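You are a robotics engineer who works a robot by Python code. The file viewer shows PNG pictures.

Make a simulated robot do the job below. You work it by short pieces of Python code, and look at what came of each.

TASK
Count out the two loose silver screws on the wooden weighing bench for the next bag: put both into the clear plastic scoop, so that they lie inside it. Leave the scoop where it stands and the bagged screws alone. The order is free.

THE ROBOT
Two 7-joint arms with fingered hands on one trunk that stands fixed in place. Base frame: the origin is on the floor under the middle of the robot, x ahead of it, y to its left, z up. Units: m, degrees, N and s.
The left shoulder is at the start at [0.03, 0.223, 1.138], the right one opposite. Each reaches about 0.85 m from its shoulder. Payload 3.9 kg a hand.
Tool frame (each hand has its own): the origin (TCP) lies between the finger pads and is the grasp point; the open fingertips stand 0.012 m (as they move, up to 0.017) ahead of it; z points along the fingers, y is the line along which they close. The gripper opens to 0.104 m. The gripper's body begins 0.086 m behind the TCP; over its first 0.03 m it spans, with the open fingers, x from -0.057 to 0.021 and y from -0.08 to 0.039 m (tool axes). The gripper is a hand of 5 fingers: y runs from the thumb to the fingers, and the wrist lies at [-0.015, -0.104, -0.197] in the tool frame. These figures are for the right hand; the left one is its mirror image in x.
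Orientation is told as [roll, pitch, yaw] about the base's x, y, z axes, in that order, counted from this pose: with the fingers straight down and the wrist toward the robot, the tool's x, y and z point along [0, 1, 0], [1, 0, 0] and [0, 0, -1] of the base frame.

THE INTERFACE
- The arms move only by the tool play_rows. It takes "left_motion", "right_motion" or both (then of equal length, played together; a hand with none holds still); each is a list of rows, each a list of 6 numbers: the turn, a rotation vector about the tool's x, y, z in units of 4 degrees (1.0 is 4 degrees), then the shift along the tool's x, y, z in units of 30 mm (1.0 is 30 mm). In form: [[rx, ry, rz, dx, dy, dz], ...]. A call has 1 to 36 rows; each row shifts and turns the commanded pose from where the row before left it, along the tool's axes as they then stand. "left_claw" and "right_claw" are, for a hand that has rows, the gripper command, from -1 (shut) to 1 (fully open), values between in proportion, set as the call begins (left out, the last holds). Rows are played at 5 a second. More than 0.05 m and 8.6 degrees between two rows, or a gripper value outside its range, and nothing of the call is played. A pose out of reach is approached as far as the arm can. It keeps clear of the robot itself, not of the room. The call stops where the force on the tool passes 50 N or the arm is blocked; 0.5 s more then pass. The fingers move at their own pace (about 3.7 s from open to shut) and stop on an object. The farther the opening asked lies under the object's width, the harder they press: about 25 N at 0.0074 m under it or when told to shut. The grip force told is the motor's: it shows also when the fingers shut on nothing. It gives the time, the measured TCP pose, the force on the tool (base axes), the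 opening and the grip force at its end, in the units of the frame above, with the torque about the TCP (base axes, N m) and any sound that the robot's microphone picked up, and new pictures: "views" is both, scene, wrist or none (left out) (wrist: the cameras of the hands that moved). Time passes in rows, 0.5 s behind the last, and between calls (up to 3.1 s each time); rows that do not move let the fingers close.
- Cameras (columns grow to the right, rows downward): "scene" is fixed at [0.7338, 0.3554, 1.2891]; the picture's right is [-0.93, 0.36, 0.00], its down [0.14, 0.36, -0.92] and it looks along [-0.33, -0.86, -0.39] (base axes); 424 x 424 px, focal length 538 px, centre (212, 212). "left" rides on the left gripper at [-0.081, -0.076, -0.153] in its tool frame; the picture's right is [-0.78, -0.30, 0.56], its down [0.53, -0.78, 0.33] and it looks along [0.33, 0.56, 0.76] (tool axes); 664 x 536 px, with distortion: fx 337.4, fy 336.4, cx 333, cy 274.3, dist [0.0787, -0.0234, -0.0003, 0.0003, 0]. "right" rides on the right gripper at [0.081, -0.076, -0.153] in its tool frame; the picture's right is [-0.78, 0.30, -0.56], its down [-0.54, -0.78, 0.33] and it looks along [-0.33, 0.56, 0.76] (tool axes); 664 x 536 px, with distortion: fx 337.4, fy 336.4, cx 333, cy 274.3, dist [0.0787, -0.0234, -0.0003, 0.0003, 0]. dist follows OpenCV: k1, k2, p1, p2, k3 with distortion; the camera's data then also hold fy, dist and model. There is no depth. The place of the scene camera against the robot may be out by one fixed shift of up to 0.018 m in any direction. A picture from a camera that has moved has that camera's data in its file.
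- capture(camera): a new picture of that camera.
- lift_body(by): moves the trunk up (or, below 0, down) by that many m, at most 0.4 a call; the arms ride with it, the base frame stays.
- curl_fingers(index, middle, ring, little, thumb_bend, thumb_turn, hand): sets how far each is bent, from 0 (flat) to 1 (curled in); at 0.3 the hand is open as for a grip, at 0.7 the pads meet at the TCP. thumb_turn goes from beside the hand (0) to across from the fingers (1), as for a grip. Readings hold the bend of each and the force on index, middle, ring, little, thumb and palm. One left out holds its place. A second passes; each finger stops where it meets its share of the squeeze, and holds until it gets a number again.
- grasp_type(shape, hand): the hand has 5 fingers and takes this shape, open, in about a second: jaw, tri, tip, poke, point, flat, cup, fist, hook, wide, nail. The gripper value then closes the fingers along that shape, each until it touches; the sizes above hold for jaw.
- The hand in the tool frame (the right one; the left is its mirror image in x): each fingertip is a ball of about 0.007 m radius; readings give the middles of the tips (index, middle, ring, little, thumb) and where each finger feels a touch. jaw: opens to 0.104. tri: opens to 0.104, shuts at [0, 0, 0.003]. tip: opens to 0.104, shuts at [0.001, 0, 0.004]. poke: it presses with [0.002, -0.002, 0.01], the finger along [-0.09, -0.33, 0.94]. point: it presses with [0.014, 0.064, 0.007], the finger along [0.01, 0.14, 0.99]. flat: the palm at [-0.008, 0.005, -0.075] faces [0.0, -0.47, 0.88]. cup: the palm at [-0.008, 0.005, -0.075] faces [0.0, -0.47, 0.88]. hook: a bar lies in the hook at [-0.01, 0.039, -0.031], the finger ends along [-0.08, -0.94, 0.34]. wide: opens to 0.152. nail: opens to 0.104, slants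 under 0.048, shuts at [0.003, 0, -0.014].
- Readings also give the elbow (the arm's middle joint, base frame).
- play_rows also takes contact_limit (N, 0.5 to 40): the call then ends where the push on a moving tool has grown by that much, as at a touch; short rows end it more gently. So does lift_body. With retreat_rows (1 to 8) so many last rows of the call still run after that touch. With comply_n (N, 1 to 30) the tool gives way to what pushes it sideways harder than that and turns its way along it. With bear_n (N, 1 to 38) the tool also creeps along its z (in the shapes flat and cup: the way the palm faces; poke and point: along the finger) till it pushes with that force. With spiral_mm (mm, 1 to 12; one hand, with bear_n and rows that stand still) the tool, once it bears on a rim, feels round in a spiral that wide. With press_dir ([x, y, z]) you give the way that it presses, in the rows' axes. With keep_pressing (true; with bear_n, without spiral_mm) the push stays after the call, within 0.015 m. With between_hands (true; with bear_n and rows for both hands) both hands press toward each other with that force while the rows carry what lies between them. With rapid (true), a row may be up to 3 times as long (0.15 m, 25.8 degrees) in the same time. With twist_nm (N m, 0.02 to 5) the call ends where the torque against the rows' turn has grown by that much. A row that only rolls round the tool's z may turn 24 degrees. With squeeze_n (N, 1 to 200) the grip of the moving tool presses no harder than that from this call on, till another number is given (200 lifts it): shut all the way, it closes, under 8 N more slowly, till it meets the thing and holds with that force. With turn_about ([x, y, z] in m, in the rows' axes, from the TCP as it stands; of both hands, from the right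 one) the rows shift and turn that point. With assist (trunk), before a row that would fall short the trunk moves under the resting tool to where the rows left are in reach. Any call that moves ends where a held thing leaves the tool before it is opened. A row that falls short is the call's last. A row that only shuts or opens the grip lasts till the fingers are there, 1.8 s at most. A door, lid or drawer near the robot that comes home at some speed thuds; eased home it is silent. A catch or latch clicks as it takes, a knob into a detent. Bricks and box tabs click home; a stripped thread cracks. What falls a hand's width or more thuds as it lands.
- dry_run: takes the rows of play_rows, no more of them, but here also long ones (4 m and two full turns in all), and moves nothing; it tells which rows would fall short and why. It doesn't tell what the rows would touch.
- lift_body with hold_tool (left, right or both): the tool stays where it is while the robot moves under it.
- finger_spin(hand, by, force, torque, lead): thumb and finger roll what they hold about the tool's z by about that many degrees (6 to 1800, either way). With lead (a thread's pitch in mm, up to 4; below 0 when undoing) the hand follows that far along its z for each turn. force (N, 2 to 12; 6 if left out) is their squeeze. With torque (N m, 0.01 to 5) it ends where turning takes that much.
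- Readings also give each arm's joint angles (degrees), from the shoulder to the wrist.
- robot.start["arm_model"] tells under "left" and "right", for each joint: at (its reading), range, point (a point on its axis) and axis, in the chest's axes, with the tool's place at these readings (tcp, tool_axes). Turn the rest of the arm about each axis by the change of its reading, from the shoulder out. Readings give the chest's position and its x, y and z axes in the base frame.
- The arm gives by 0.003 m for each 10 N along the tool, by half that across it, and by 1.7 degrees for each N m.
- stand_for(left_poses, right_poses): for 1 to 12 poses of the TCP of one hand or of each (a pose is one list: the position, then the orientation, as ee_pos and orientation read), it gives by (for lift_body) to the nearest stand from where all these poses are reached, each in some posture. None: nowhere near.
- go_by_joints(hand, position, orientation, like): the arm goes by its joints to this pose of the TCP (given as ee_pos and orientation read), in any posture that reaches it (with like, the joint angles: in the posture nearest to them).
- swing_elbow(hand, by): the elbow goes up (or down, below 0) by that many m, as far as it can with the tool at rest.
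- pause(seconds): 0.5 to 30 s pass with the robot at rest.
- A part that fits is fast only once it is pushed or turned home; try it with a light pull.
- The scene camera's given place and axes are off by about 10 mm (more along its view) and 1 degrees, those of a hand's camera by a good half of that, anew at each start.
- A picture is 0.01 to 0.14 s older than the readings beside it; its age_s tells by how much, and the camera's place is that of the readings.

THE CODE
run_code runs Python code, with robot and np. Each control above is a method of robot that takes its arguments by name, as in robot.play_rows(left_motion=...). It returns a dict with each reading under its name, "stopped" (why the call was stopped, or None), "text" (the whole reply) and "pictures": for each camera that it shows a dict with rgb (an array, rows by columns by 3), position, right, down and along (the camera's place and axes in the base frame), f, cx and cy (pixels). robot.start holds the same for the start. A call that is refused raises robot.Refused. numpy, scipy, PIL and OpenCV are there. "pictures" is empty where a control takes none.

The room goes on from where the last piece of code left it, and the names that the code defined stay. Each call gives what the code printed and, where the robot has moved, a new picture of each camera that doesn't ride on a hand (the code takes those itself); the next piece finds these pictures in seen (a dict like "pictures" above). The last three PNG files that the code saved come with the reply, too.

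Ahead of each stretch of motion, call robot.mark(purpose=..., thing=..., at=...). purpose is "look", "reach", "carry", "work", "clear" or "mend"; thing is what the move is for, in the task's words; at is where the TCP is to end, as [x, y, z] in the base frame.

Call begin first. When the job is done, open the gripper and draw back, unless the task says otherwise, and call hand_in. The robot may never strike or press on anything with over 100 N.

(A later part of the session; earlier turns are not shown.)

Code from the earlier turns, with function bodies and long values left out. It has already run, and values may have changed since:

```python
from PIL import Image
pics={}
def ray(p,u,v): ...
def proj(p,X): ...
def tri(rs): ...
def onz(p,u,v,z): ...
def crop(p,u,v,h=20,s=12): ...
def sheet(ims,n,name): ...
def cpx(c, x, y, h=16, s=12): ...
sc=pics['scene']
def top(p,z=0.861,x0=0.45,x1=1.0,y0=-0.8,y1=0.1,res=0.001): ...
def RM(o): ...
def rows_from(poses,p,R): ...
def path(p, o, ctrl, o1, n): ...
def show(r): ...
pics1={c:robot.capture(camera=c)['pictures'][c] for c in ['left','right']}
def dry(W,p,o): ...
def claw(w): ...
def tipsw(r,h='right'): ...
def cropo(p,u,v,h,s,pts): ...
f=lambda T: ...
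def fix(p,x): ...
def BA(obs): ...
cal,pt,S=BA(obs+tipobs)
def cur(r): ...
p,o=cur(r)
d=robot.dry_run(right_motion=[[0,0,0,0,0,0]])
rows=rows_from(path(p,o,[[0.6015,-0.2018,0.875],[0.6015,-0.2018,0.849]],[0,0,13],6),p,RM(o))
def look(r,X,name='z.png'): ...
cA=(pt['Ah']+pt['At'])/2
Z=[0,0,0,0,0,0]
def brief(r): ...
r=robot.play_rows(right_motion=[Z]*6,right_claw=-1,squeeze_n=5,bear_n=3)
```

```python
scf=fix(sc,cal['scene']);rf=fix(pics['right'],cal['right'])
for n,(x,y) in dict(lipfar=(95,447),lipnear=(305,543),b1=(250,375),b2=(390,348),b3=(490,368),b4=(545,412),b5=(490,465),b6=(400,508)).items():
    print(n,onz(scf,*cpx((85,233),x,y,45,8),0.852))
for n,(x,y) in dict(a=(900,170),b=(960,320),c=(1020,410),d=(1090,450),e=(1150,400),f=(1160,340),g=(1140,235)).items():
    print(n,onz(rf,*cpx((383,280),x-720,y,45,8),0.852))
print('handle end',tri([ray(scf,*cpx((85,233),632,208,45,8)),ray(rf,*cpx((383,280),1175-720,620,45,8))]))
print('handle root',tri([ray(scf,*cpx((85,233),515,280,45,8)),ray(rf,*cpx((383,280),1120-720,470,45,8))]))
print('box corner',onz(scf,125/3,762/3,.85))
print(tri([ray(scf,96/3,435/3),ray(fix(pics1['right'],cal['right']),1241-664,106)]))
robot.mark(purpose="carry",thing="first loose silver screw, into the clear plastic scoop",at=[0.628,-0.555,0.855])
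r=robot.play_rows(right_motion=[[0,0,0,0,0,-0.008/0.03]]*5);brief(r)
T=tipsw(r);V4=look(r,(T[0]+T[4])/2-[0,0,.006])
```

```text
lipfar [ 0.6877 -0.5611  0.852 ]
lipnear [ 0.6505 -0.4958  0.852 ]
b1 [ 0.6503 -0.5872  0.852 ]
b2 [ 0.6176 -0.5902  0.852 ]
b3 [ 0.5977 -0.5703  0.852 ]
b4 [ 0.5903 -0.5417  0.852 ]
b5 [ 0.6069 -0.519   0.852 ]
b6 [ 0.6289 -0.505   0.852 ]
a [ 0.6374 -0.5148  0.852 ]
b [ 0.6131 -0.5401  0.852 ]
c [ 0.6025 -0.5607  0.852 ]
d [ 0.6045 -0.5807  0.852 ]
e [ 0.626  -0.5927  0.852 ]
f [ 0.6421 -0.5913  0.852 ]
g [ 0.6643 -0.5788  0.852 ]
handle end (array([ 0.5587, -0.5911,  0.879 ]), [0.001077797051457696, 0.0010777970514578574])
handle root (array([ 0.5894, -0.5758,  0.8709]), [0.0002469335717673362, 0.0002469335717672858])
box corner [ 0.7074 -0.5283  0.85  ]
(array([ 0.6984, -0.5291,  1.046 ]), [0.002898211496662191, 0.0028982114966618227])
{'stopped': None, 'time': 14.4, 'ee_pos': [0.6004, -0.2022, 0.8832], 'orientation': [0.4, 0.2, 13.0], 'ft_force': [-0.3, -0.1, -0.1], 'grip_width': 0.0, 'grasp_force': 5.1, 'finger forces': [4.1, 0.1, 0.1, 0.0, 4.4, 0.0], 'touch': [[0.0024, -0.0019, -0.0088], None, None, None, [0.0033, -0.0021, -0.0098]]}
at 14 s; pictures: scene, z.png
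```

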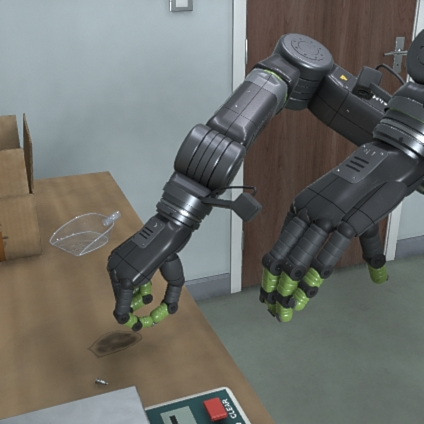

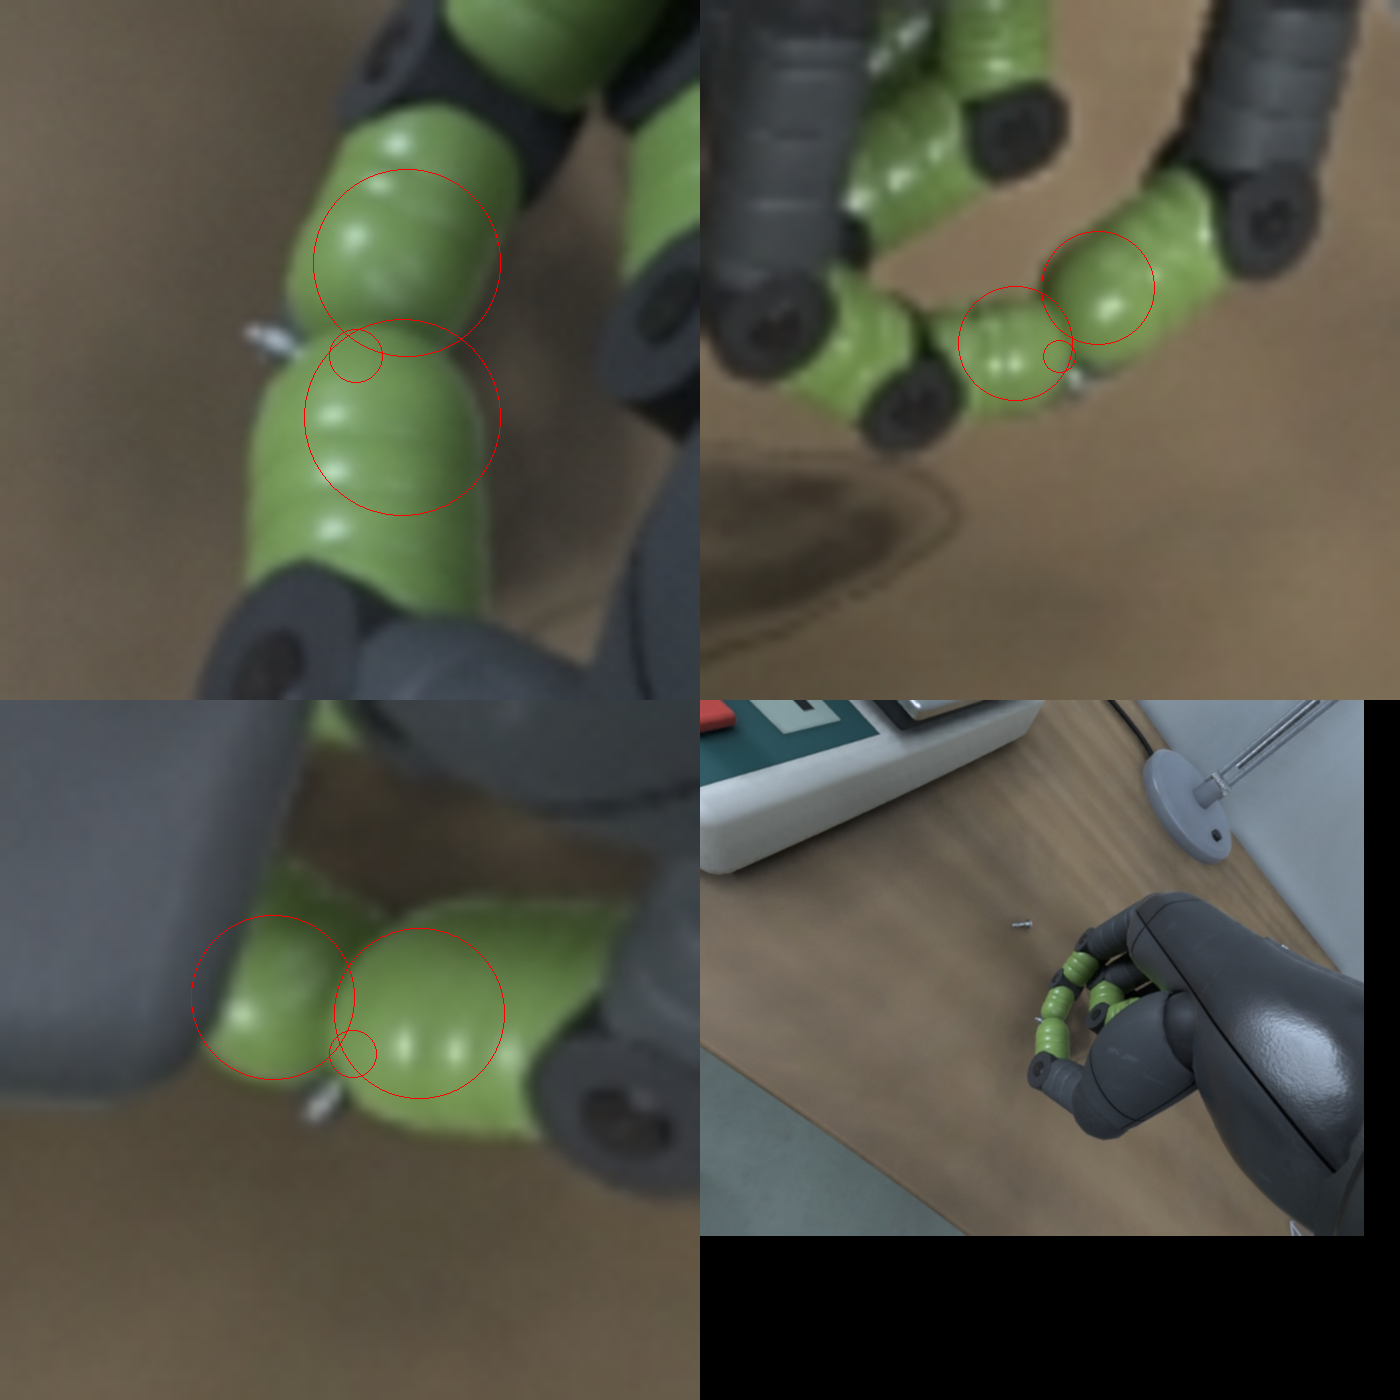

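```python
p,o=cur(r)
for yw in (13,22,30):
    dry([([0.61,-0.35,0.92],yw),([0.632,-0.552,0.90],yw),([0.632,-0.552,0.848],yw)],p,o)
# rim triangulation through epipolar search
rim_s=np.array([cpx((85,233),x,y,45,8) for x,y in [(80,425),(105,380),(150,330),(220,275),(293,236),(360,213),(430,203),(490,215),(540,235),(580,265),(590,290),(560,330),(500,372),(440,415),(380,470),(322,532)]])
t=np.linspace(0,len(rim_s)-1,600);RS=np.c_[np.interp(t,range(len(rim_s)),rim_s[:,0]),np.interp(t,range(len(rim_s)),rim_s[:,1])]
for x,y in [(865,200),(885,310),(930,400),(1000,440),(1090,455),(1200,468),(1265,440),(1285,390),(1278,345),(900,170),(960,320),(1020,410)]:
    b=ray(rf,*cpx((383,280),x-720,y,45,8))
    e=[tri([ray(scf,*q),b]) for q in RS];ee=np.array([k[1][0] for k in e])
    print((x,y),[e[i][0] for i in range(1,599) if ee[i]<ee[i-1] and ee[i]<=ee[i+1] and ee[i]<0.001])
# hand joints
R=RM(o);a=fix(V4['scene'],cal['scene']);b=fix(V4['right'],cal['right'])
X=(T[0]+T[4])/2-[0,0,.006];ca=proj(a,X)
for n,s_,r_ in [('thumb IP',(1268-700,215),(1039-700,1069-700)),('mid DIP',(1020-700,130),(1098-700,1013-700)),('idx DIP',(907-700,410),(1062-700,982-700)),('idx PIP',(765-700,322),(1084-700,946-700))]:
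    Y,e=tri([ray(a,*cpx(ca,*s_,35,10)),ray(b,*r_)]);print(n,R.T@(Y-p),e)
crop(V4['scene'],145,290,50,9).save('z.png')
```

```text
every row is in reach

every row is in reach

every row is in reach

(865, 200) []
(885, 310) []
(930, 400) []
(1000, 440) []
(1090, 455) [array([ 0.5796, -0.5602,  0.882 ])]
(1200, 468) [array([ 0.5923, -0.5862,  0.8836])]
(1265, 440) [array([ 0.6099, -0.6019,  0.8822])]
(1285, 390) [array([ 0.6852, -0.6578,  0.816 ]), array([ 0.6287, -0.6077,  0.8779])]
(1278, 345) [array([ 0.6804, -0.6392,  0.8328]), array([ 0.6401, -0.605 ,  0.8757])]
(900, 170) [array([ 0.588 , -0.485 ,  0.9084]), array([ 0.6273, -0.5087,  0.8636]), array([ 0.6325, -0.5119,  0.8576])]
(960, 320) [array([ 0.5834, -0.5185,  0.8884]), array([ 0.5952, -0.5271,  0.8739])]
(1020, 410) [array([ 0.5784, -0.5412,  0.8825]), array([ 0.6036, -0.5616,  0.8506])]
thumb IP [ 0.0069 -0.0312 -0.0199] [0.0011171650597338973, 0.0011171650597338852]
mid DIP [-0.0024 -0.0017 -0.0387] [0.00015839031645647198, 0.00015839031645632128]
idx DIP [ 0.0064  0.0207 -0.0125] [0.0006608364324967235, 0.0006608364324968617]
idx PIP [ 0.0082  0.0373 -0.0303] [0.001506807350987911, 0.0015068073509880893]
at 14 s; pictures: scene, z.png
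```

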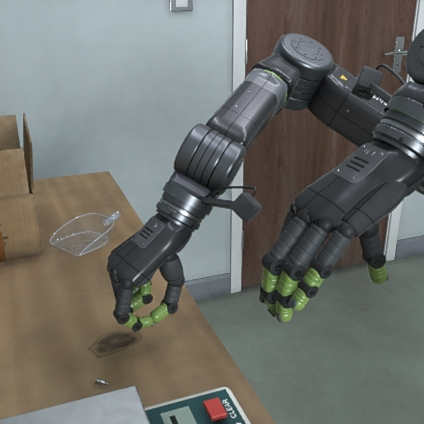

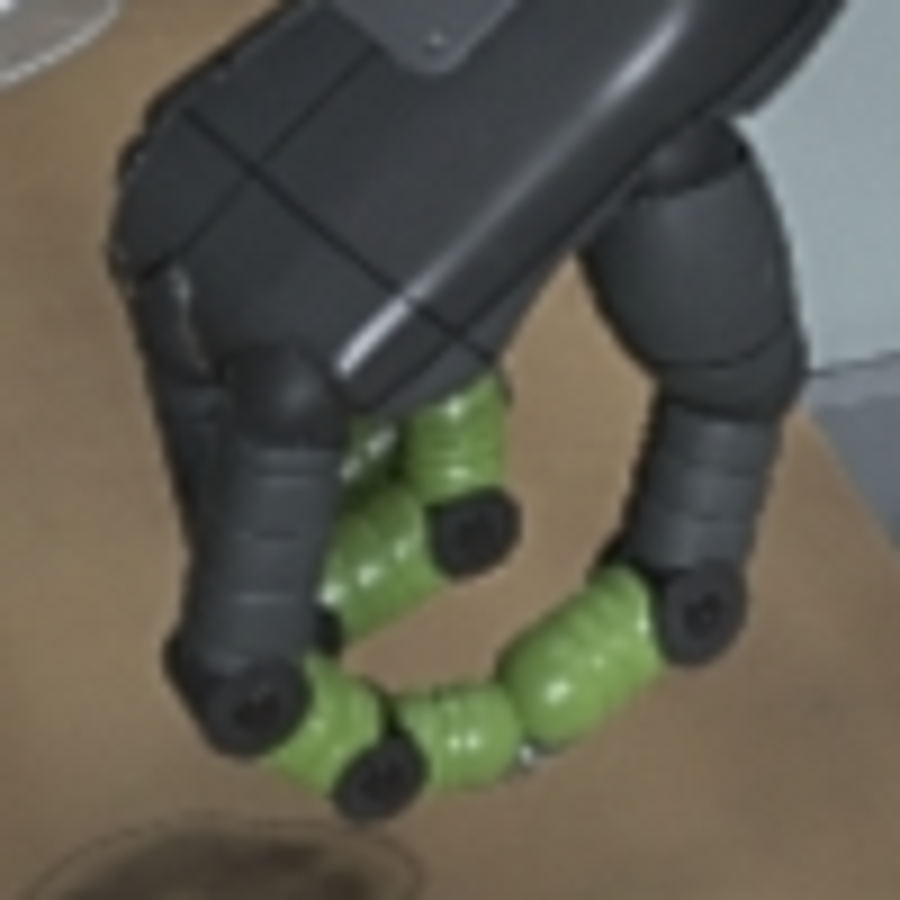

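```python
p,o=cur(r)
rows=rows_from(path(p,o,[[0.602,-0.23,0.925],[0.625,-0.50,0.925],[0.634,-0.550,0.892]],[0,0,22],16),p,RM(o))
r=robot.play_rows(right_motion=rows);brief(r);print(r['right_joint angles'],r['chest position'],r['left_ee_pos'])
T=tipsw(r);r5=r
V5={c:robot.capture(camera=c)['pictures'][c] for c in ['right','scene','left']}
Image.fromarray(V5['right']['rgb']).resize((1328,1072),Image.LANCZOS).save('right.png')
crop(V5['scene'],85,190,80,6).save('z.png')
```

```text
{'stopped': None, 'time': 18.1, 'ee_pos': [0.6341, -0.5477, 0.8924], 'orientation': [-0.2, -0.2, 21.6], 'ft_force': [0.0, 0.4, 0.9], 'grip_width': 0.0, 'grasp_force': 5.3, 'finger forces': [3.9, 0.1, 0.0, 0.0, 4.3, 0.1], 'touch': [[0.0027, -0.0012, -0.0089], None, None, None, [0.0039, -0.0026, -0.0096]]}
[-49.4, 122.5, 58.9, 43.2, 130.2, -65.6, -43.7] [0.0455, -0.0035, 1.0011] [0.4685, -0.0213, 1.0137]
at 18 s; pictures: scene, right.png, z.png
```

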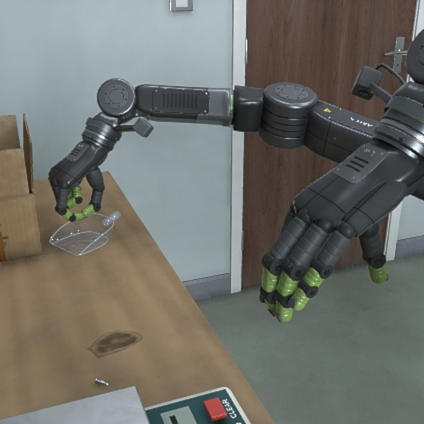

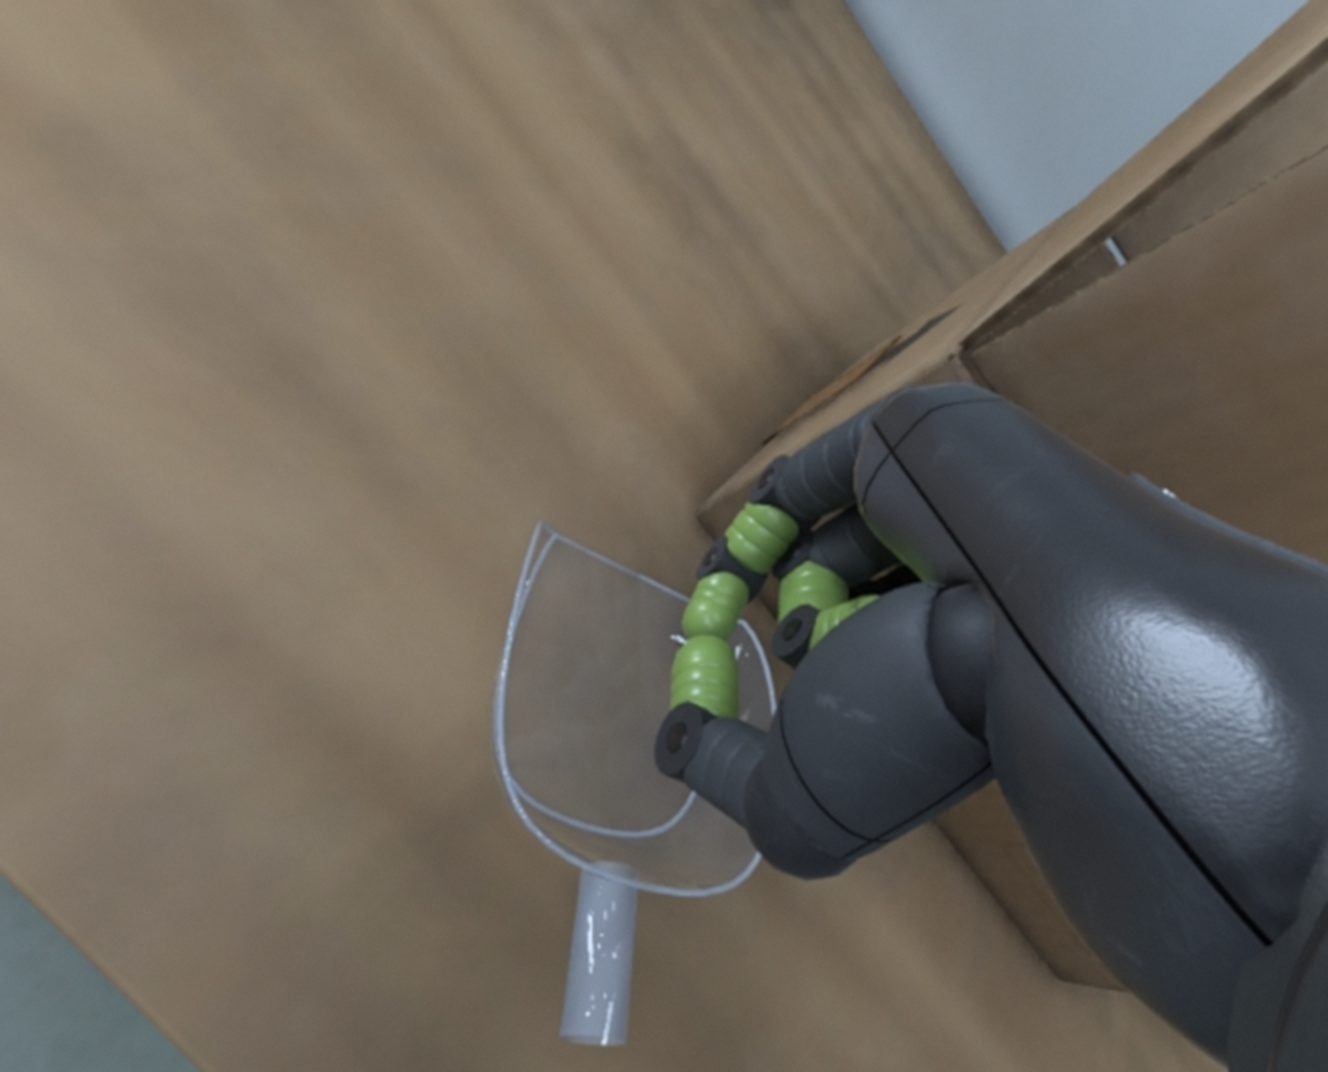

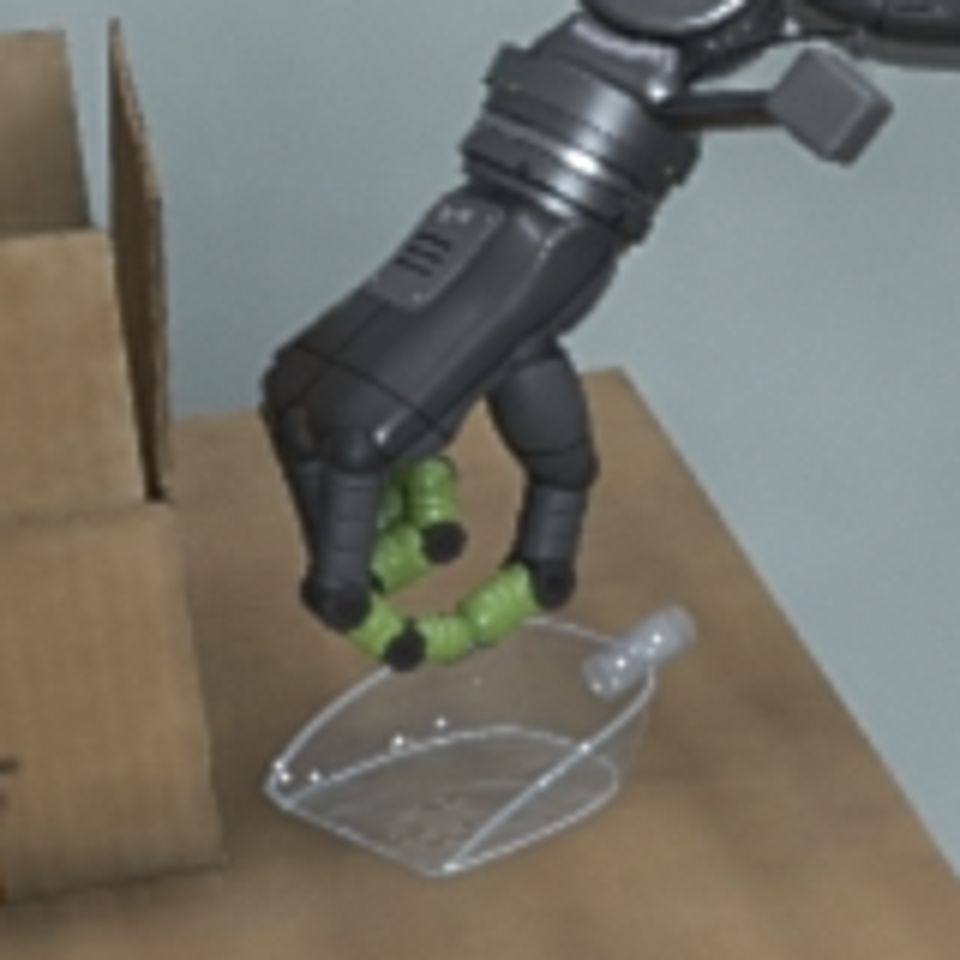

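```python
b=fix(V5['right'],cal['right'])
for n,(x,y) in dict(lipL=(555,535),lipR=(742,622),l1=(505,690),l2=(520,792),bk=(590,828),bk2=(640,836),r1=(692,800)).items():
    print(n,onz(b,x/2-.5,y/2-.5,0.852))
print('rim back',onz(b,620/2-.5,880/2-.5,0.883))
print('root',tri([ray(scf,*cpx((85,233),515,280,45,8)),ray(rf,*cpx((383,280),1120-720,470,45,8)),ray(b,608/2-.5,872/2-.5)]))
print('lip',tri([ray(scf,*cpx((85,233),305,543,45,8)),ray(b,555/2-.5,535/2-.5)]))
print('box',onz(b,697/2,517/2,.85))
```

```text
lipL [ 0.6508 -0.5003  0.852 ]
lipR [ 0.6921 -0.5695  0.852 ]
l1 [ 0.6043 -0.5268  0.852 ]
l2 [ 0.5892 -0.5505  0.852 ]
bk [ 0.5976 -0.573   0.852 ]
bk2 [ 0.6075 -0.5869  0.852 ]
r1 [ 0.6284 -0.5942  0.852 ]
rim back [ 0.5835 -0.5752  0.883 ]
root (array([ 0.5887, -0.5767,  0.8705]), [0.0005044190682214159, 0.0012918322123934578, 0.001681430552493107])
lip (array([ 0.6508, -0.5   ,  0.8505]), [0.0008682819446825544, 0.0008682819446823947])
box [ 0.709  -0.5291  0.85  ]
at 18 s; pictures: none, as the robot has not moved
```

```python
p,o=cur(r)
rows=rows_from(path(p,o,[[0.637,-0.554,0.875],[0.637,-0.554,0.849]],[0,0,22],6),p,RM(o))
r=robot.play_rows(right_motion=rows,contact_limit=2);brief(r)
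def view2():
    V={c:robot.capture(camera=c)['pictures'][c] for c in ['right','scene']}
    sheet([crop(V['right'],340,340,140,3),crop(V['scene'],85,215,60,7)],2,'z.png');return V
V6=view2()
```

```text
{'stopped': None, 'time': 20.8, 'ee_pos': [0.6374, -0.5561, 0.848], 'orientation': [-0.1, 0.0, 22.1], 'ft_force': [0.2, 0.0, 0.4], 'grip_width': 0.0, 'grasp_force': 5.0, 'finger forces': [4.0, 0.0, 0.0, 0.0, 4.3, 0.1], 'touch': [[0.0031, -0.0006, -0.009], None, None, None, [0.0028, -0.0028, -0.0091]]}
at 21 s; pictures: scene, z.png
```

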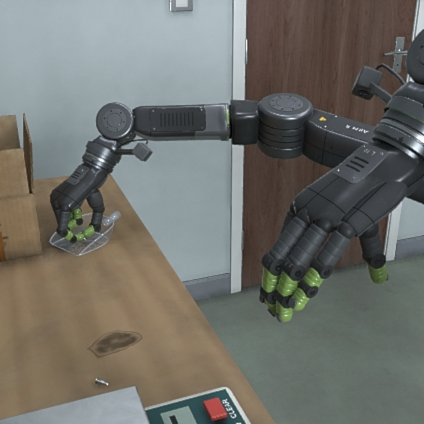

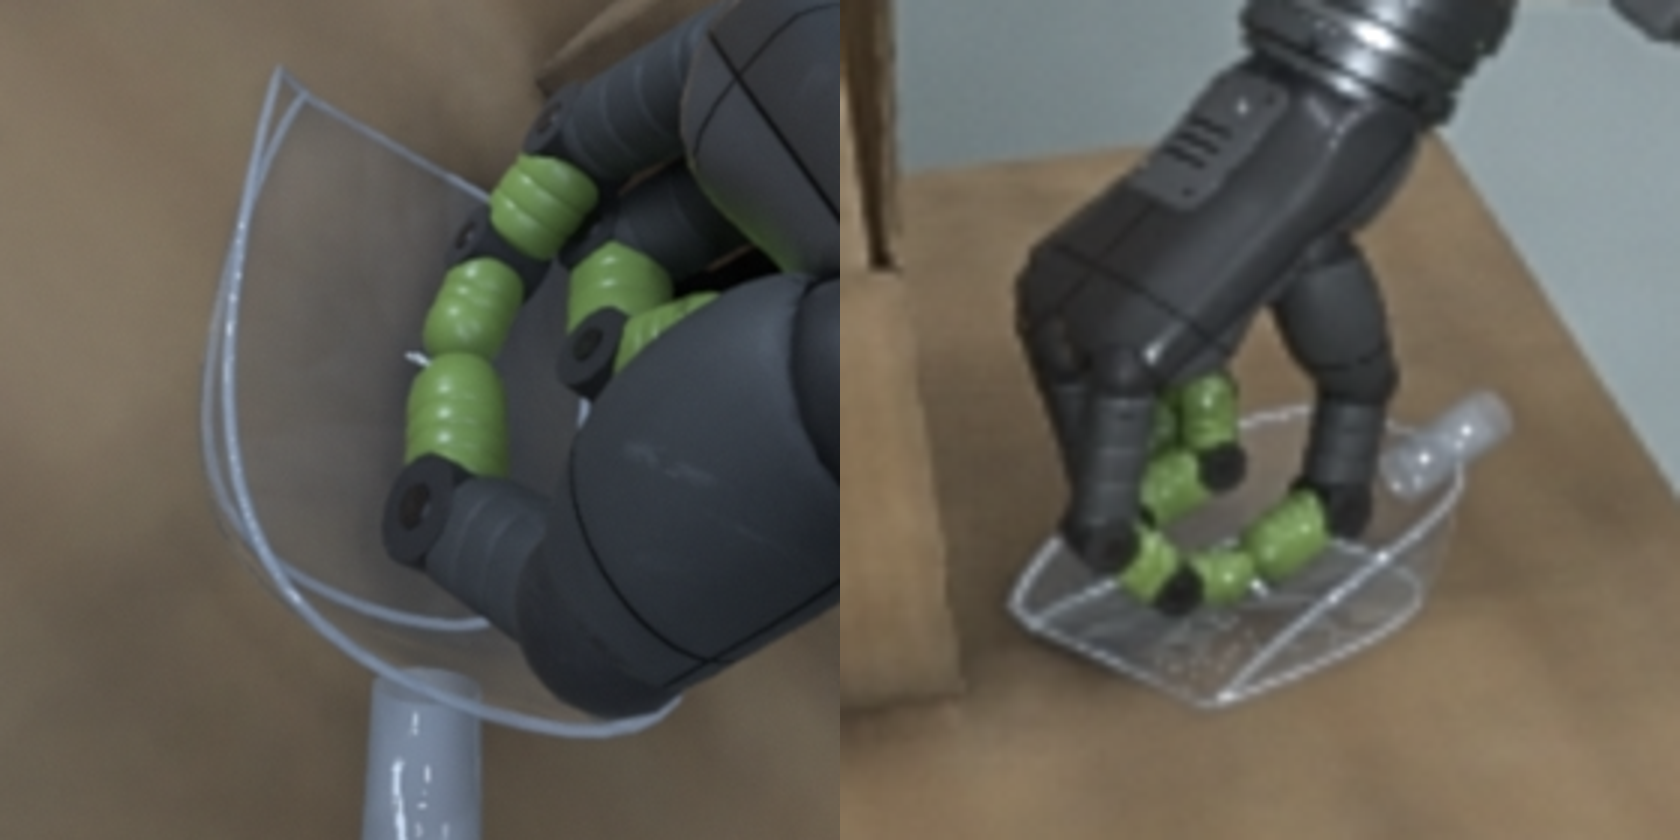

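```python
robot.mark(purpose="clear",thing="first loose silver screw, in the clear plastic scoop",at=[0.636,-0.553,0.895])
r=robot.play_rows(right_motion=[Z],right_claw=claw(0.014));brief(r)
V7=view2()
```

```text
{'stopped': None, 'time': 22.4, 'ee_pos': [0.6373, -0.5558, 0.8481], 'orientation': [-0.1, 0.0, 22.1], 'ft_force': [1.1, 0.0, 0.7], 'grip_width': 0.0141, 'grasp_force': 0.1, 'finger forces': [0.0, 0.0, 0.1, 0.1, 0.0, 0.1]}
at 22 s; pictures: scene, z.png
```

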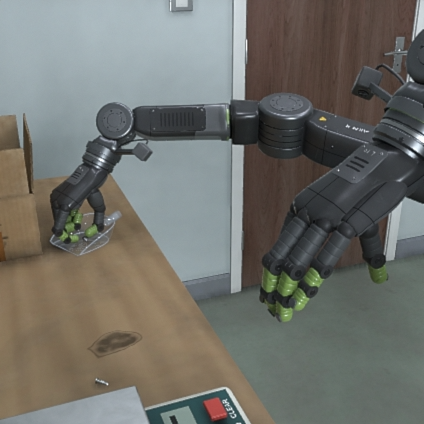

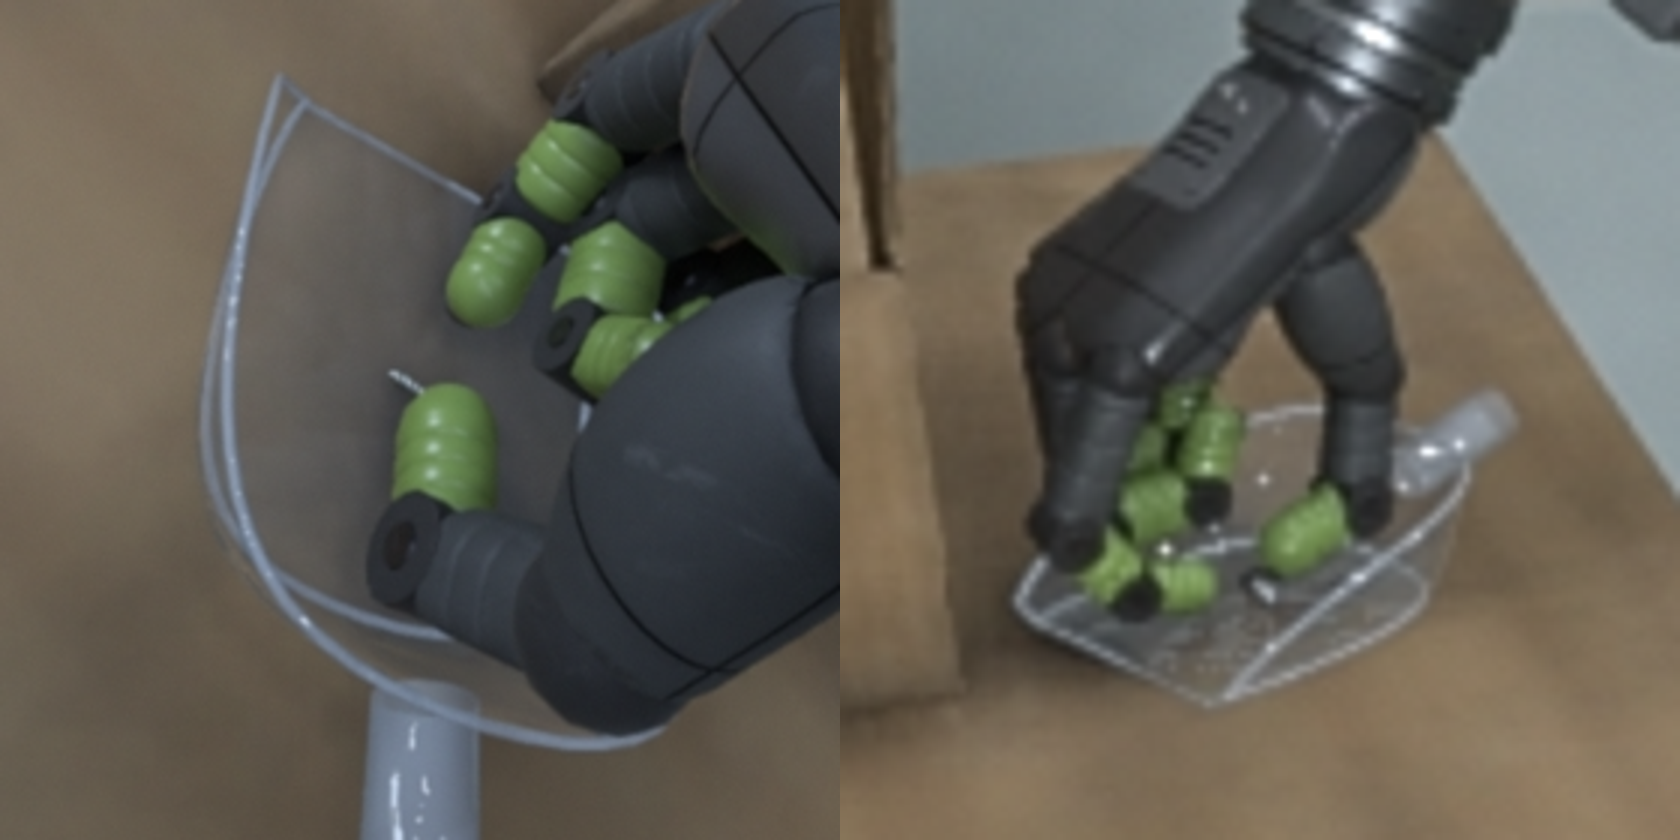

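```python
p,o=cur(r)
r=robot.play_rows(right_motion=rows_from(path(p,o,[[0.639,-0.553,0.895]],o,4),p,RM(o)));brief(r)
V8=view2()
import shutil;shutil.copy('z.png','scoop.png')
cB=(pt['Bh']+pt['Bt'])/2
RB=RM([0,0,53]);gB=cB-RB@np.array([0.003,-0.001,0]);gB[2]=0.844;print(gB)
robot.mark(purpose="reach",thing="second loose silver screw",at=[float(x) for x in gB])
p,o=cur(r)
rows=rows_from(path(p,o,[[0.632,-0.50,0.93],[0.668,-0.19,0.93],[gB[0],gB[1],0.875]],[0,0,53],15),p,RM(o))
d=robot.dry_run(right_motion=rows);print(d['text'])
if 'every row' in d['text']:
    r=robot.play_rows(right_motion=rows,right_claw=claw(0.018));brief(r)
    V9=look(r,cB);r9=r
```

```text
{'stopped': None, 'time': 23.7, 'ee_pos': [0.6368, -0.5536, 0.8968], 'orientation': [-0.1, 0.0, 22.1], 'ft_force': [1.0, -0.8, 0.4], 'grip_width': 0.0141, 'grasp_force': 0.1, 'finger forces': [0.0, 0.0, 0.0, 0.0, 0.1, 0.0]}
[ 0.6735 -0.1601  0.844 ]
every row is in reach
right fingertips at the last pose, as now bent (base frame): [[0.679, -0.147, 0.888], [0.678, -0.169, 0.921], [0.689, -0.181, 0.929], [0.698, -0.189, 0.936], [0.662, -0.171, 0.889]]
{'stopped': None, 'time': 27.1, 'ee_pos': [0.6742, -0.1619, 0.8743], 'orientation': [0.4, 0.2, 53.2], 'ft_force': [0.9, -0.2, 0.4], 'grip_width': 0.0176, 'grasp_force': 0.0, 'finger forces': [0.0, 0.1, 0.1, 0.0, 0.1, 0.0]}
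at 27 s; pictures: scene, scoop.png, z.png
```

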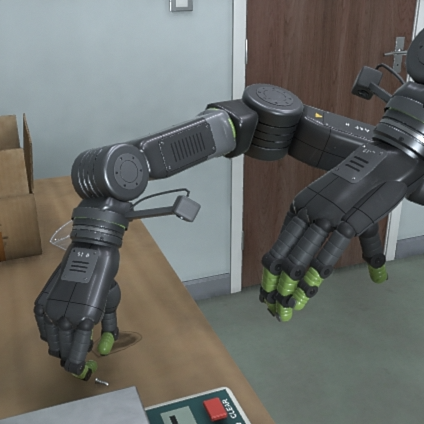

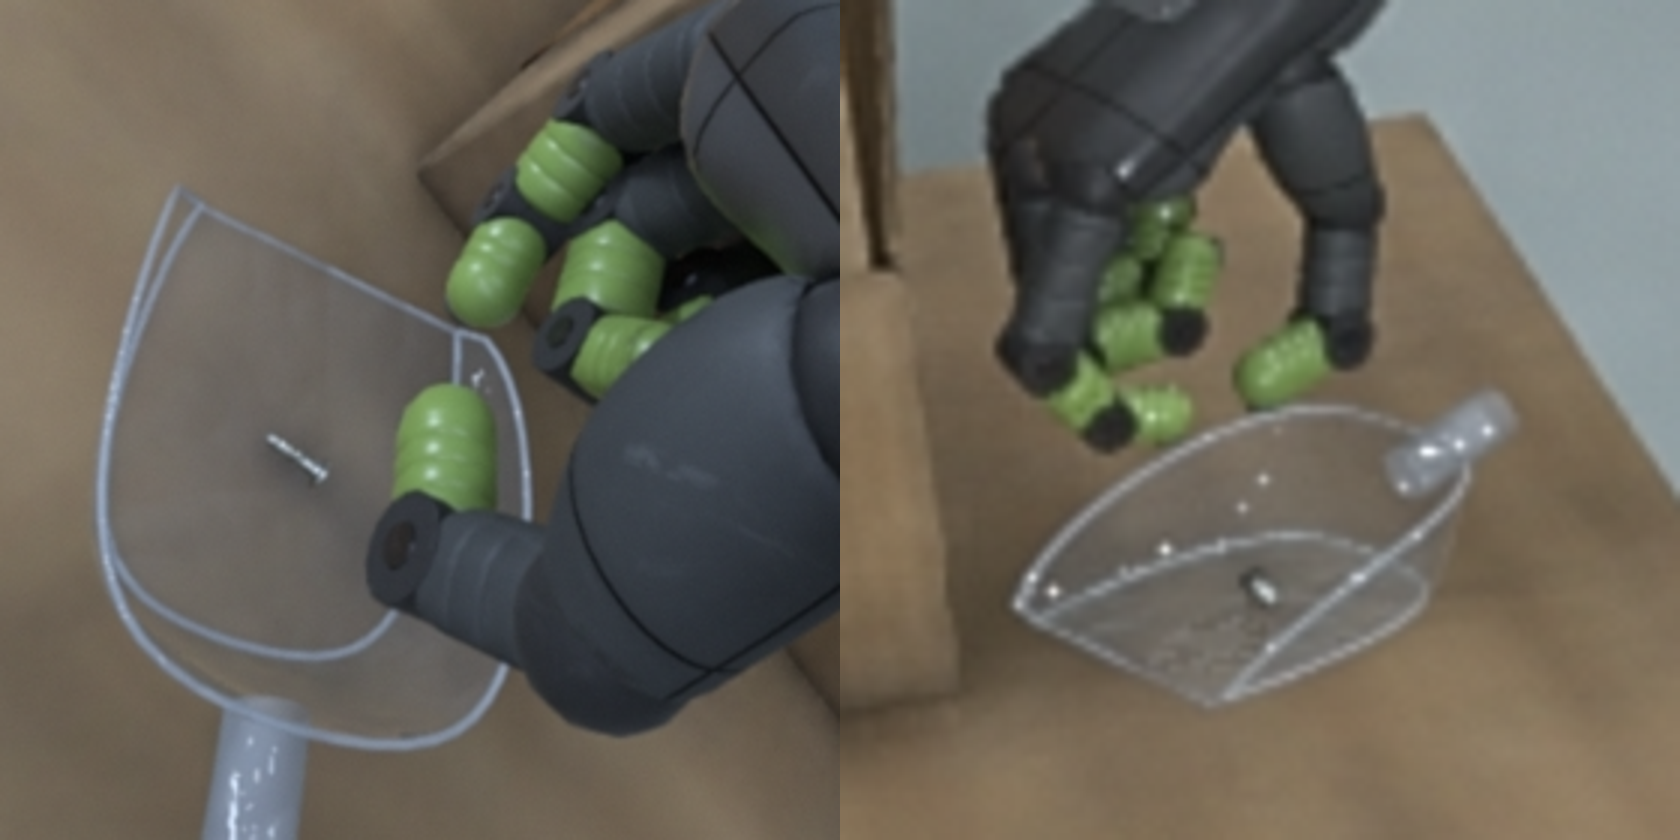

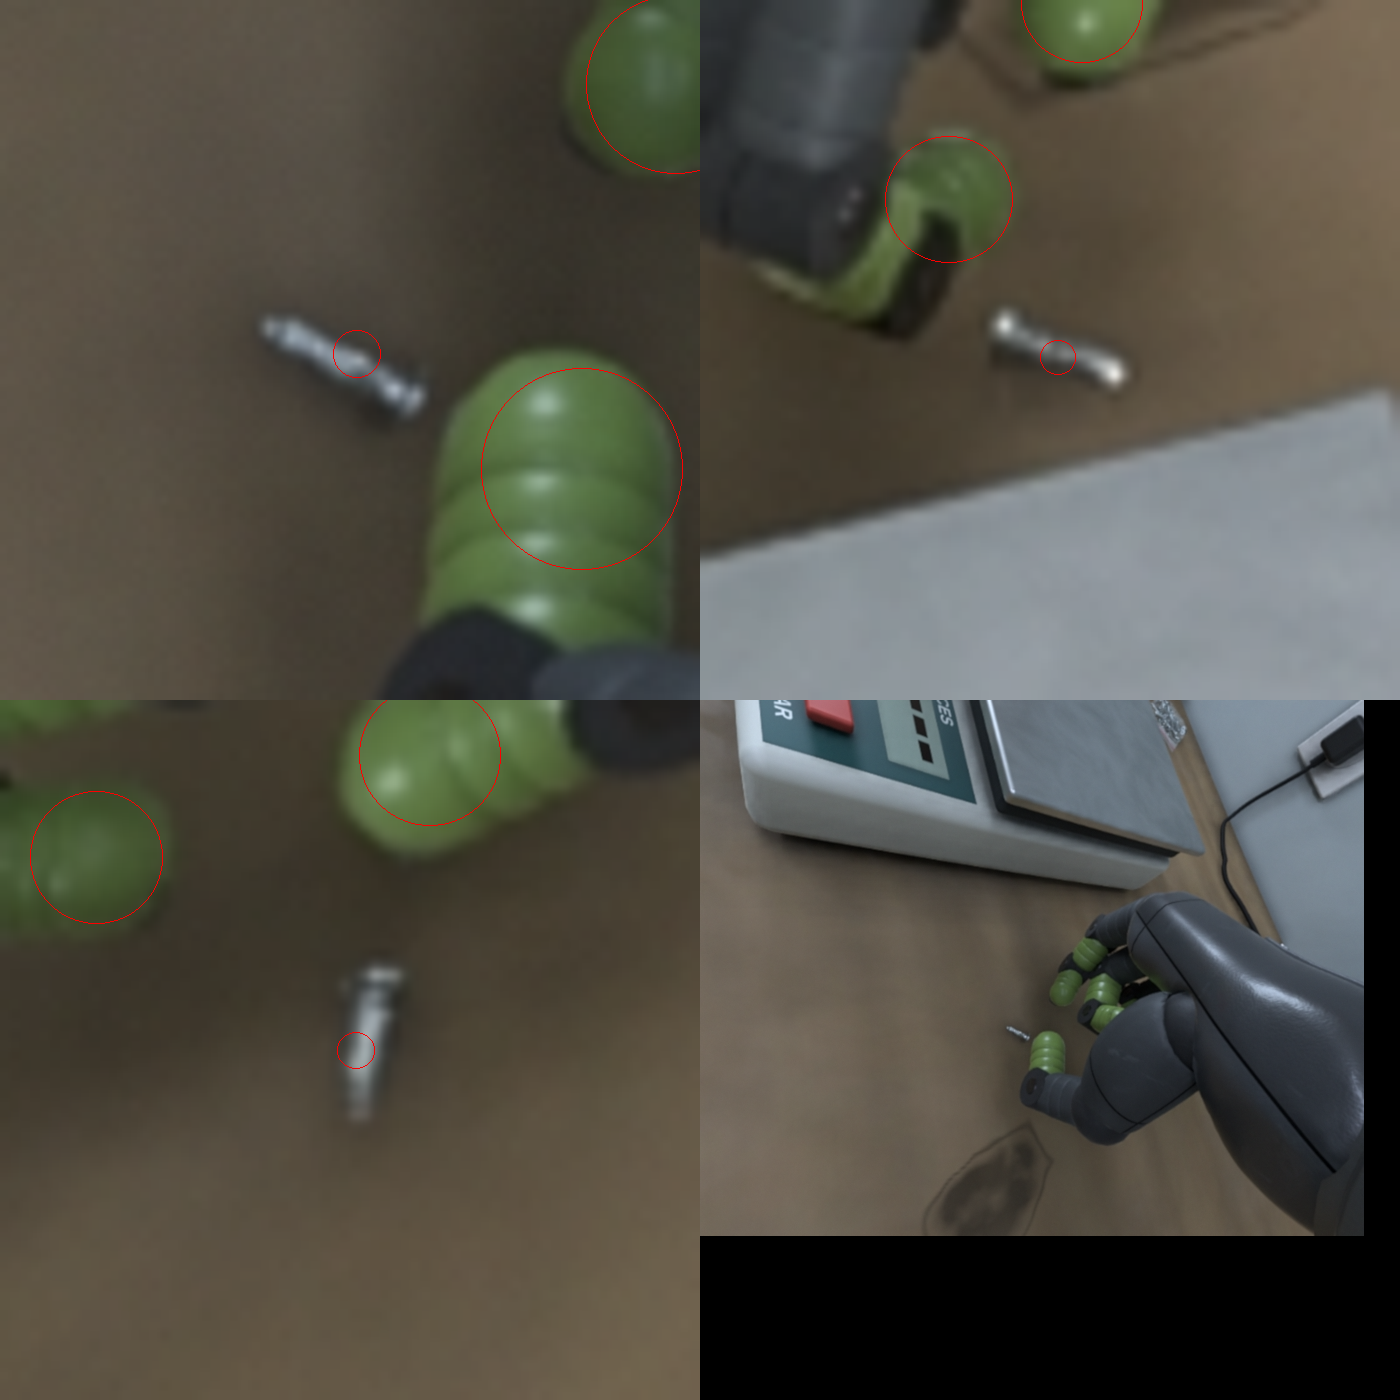

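```python
b=fix(V9['right'],cal['right']);cc=proj(b,cB)
h=onz(b,*cpx(cc,412,402,50,7),0.853);t=onz(b,*cpx(cc,265,325,50,7),0.851);print(h,t,np.degrees(np.arctan2(*(t-h)[1::-1])))
cB2=(h+t)/2;gB=cB2-RB@np.array([0.003,-0.001,0]);print(gB)
p,o=cur(r)
rows=rows_from(path(p,o,[[gB[0],gB[1],0.862],[gB[0],gB[1],0.846]],[0,0,53],5),p,RM(o))
r=robot.play_rows(right_motion=rows,contact_limit=3);brief(r)
V10=look(r,cB2)
```

```text
[ 0.6743 -0.164   0.853 ] [ 0.6628 -0.1552  0.851 ] 142.6480448649143
[ 0.6715 -0.1606  0.852 ]
{'stopped': None, 'time': 28.8, 'ee_pos': [0.6706, -0.1587, 0.8463], 'orientation': [0.0, 0.0, 53.2], 'ft_force': [0.1, 0.4, -0.4], 'grip_width': 0.0176, 'grasp_force': 0.0, 'finger forces': [0.0, 0.0, 0.0, 0.0, 0.0, 0.0]}
at 29 s; pictures: scene, z.png
```

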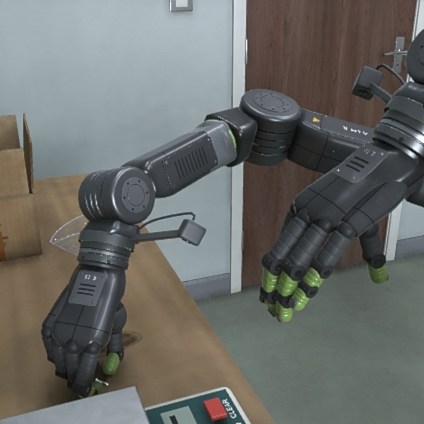

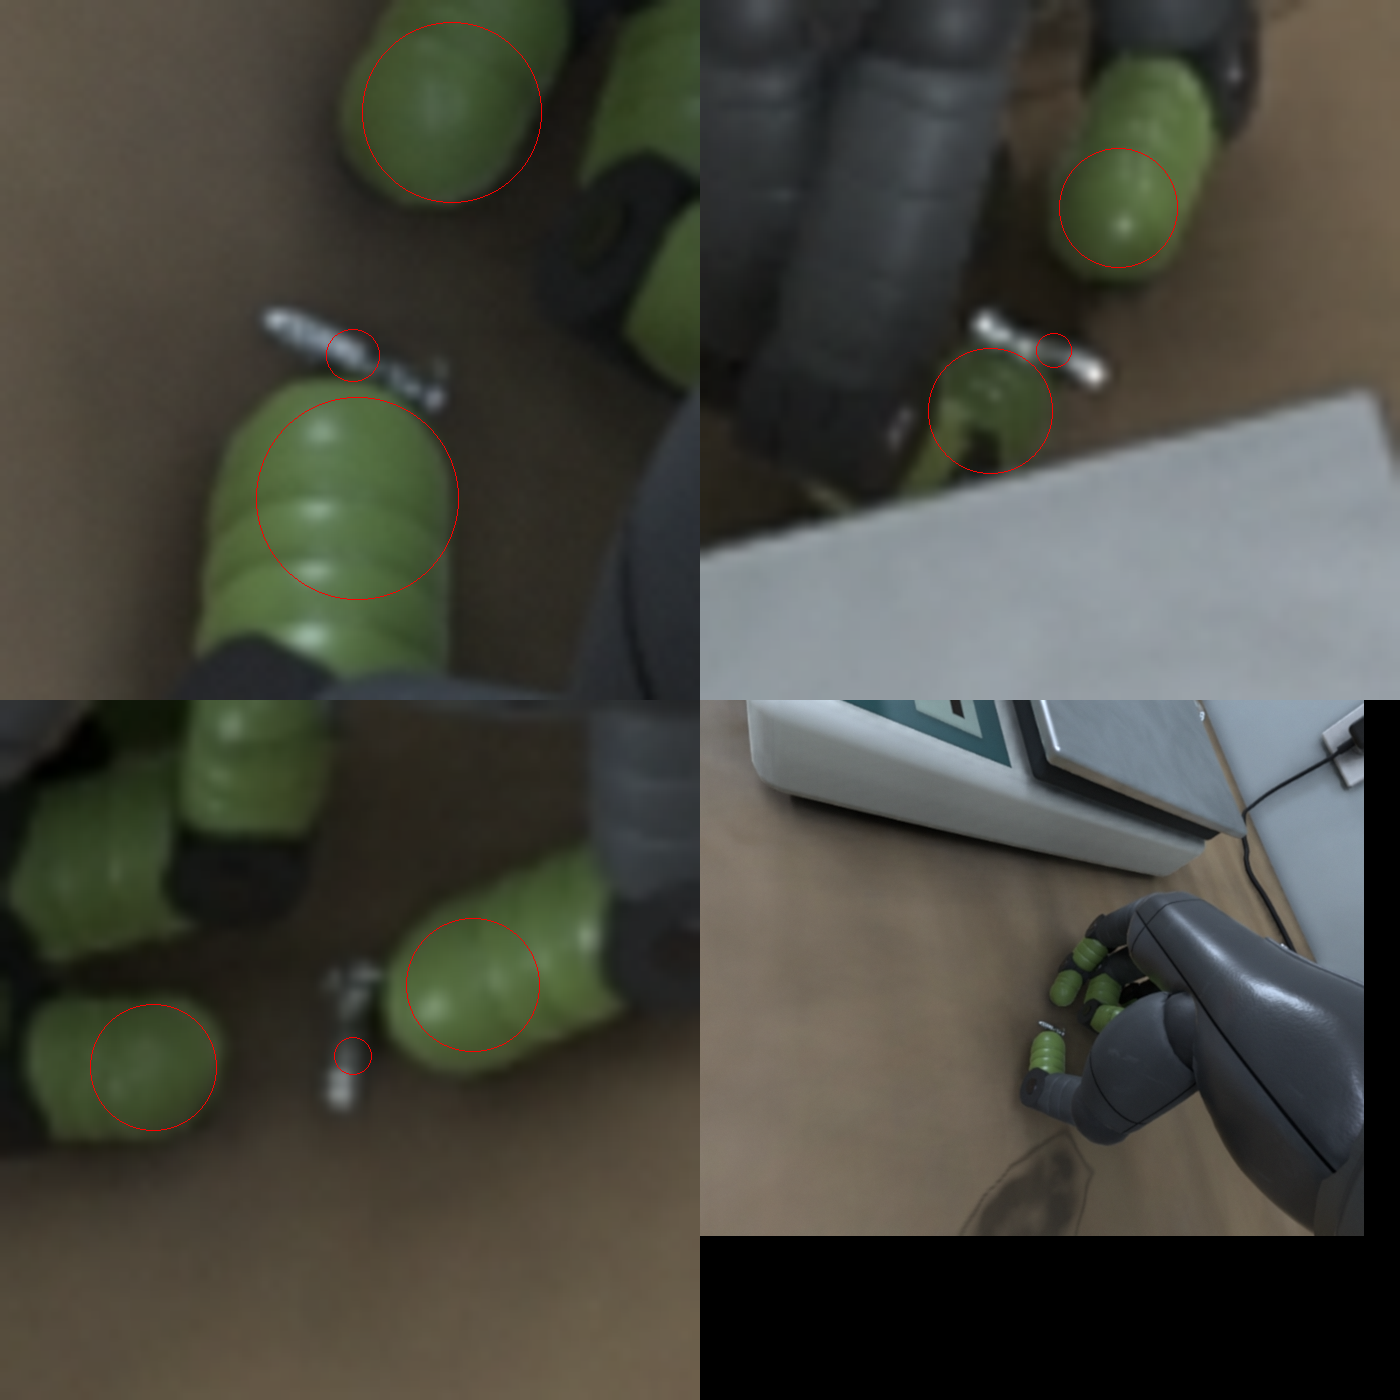

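```python
r=robot.play_rows(right_motion=[[0,0,0,-0.002/0.03,-0.0008/0.03,0.001/0.03],Z,Z],bear_n=3);brief(r)
r=robot.play_rows(right_motion=[Z]*6,right_claw=-1,squeeze_n=5,bear_n=3);brief(r)
V11=look(r,cB2,'shut.png')
if r['right_grasp_force']>3:
    robot.mark(purpose="carry",thing="second loose silver screw, into the clear plastic scoop",at=[0.637,-0.546,0.852])
    r=robot.play_rows(right_motion=[[0,0,0,0,0,-0.008/0.03]]*5);brief(r)
    T=tipsw(r);V12=look(r,(T[0]+T[4])/2-[0,0,.006])
b=fix(V8['right'],cal['right'])
for n,xy in dict(h=(322,478),t=(268,437),lipL=(200,207),lipR=(458,333),bk=(250,650)).items(): print(n,onz(b,*cpx((340,340),*xy,140,3),0.854 if n in 'ht' else 0.852))
```

```text
{'stopped': None, 'time': 29.6, 'ee_pos': [0.6705, -0.1596, 0.8435], 'orientation': [0.0, -0.1, 53.2], 'ft_force': [0.4, 1.3, 1.9], 'grip_width': 0.0181, 'grasp_force': 0.1, 'finger forces': [1.6, 0.1, 0.1, 0.0, 0.0, 0.1], 'touch': [[0.0062, 0.0132, -0.0073], None, None, None, None]}
{'stopped': None, 'time': 32.0, 'ee_pos': [0.671, -0.1599, 0.8437], 'orientation': [0.0, 0.0, 53.1], 'ft_force': [0.5, 0.8, 2.3], 'grip_width': 0.0, 'grasp_force': 5.1, 'finger forces': [6.6, 0.1, 0.0, 0.0, 3.9, 0.1], 'touch': [[0.0044, 0.003, -0.0082], None, None, None, [0.0022, -0.002, -0.0098]]}
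{'stopped': None, 'time': 33.7, 'ee_pos': [0.6709, -0.1599, 0.8808], 'orientation': [0.0, 0.0, 53.2], 'ft_force': [0.5, -1.0, -0.1], 'grip_width': 0.0, 'grasp_force': 5.0, 'finger forces': [4.2, 0.1, 0.0, 0.0, 4.1, 0.0], 'touch': [[0.0026, -0.0011, -0.0089], None, None, None, [0.0013, -0.003, -0.0091]]}
h [ 0.6288 -0.562   0.854 ]
t [ 0.6251 -0.5474  0.854 ]
lipL [ 0.6483 -0.5006  0.852 ]
lipR [ 0.6837 -0.5637  0.852 ]
bk [ 0.5954 -0.5747  0.852 ]
at 34 s; pictures: scene, shut.png, z.png
```

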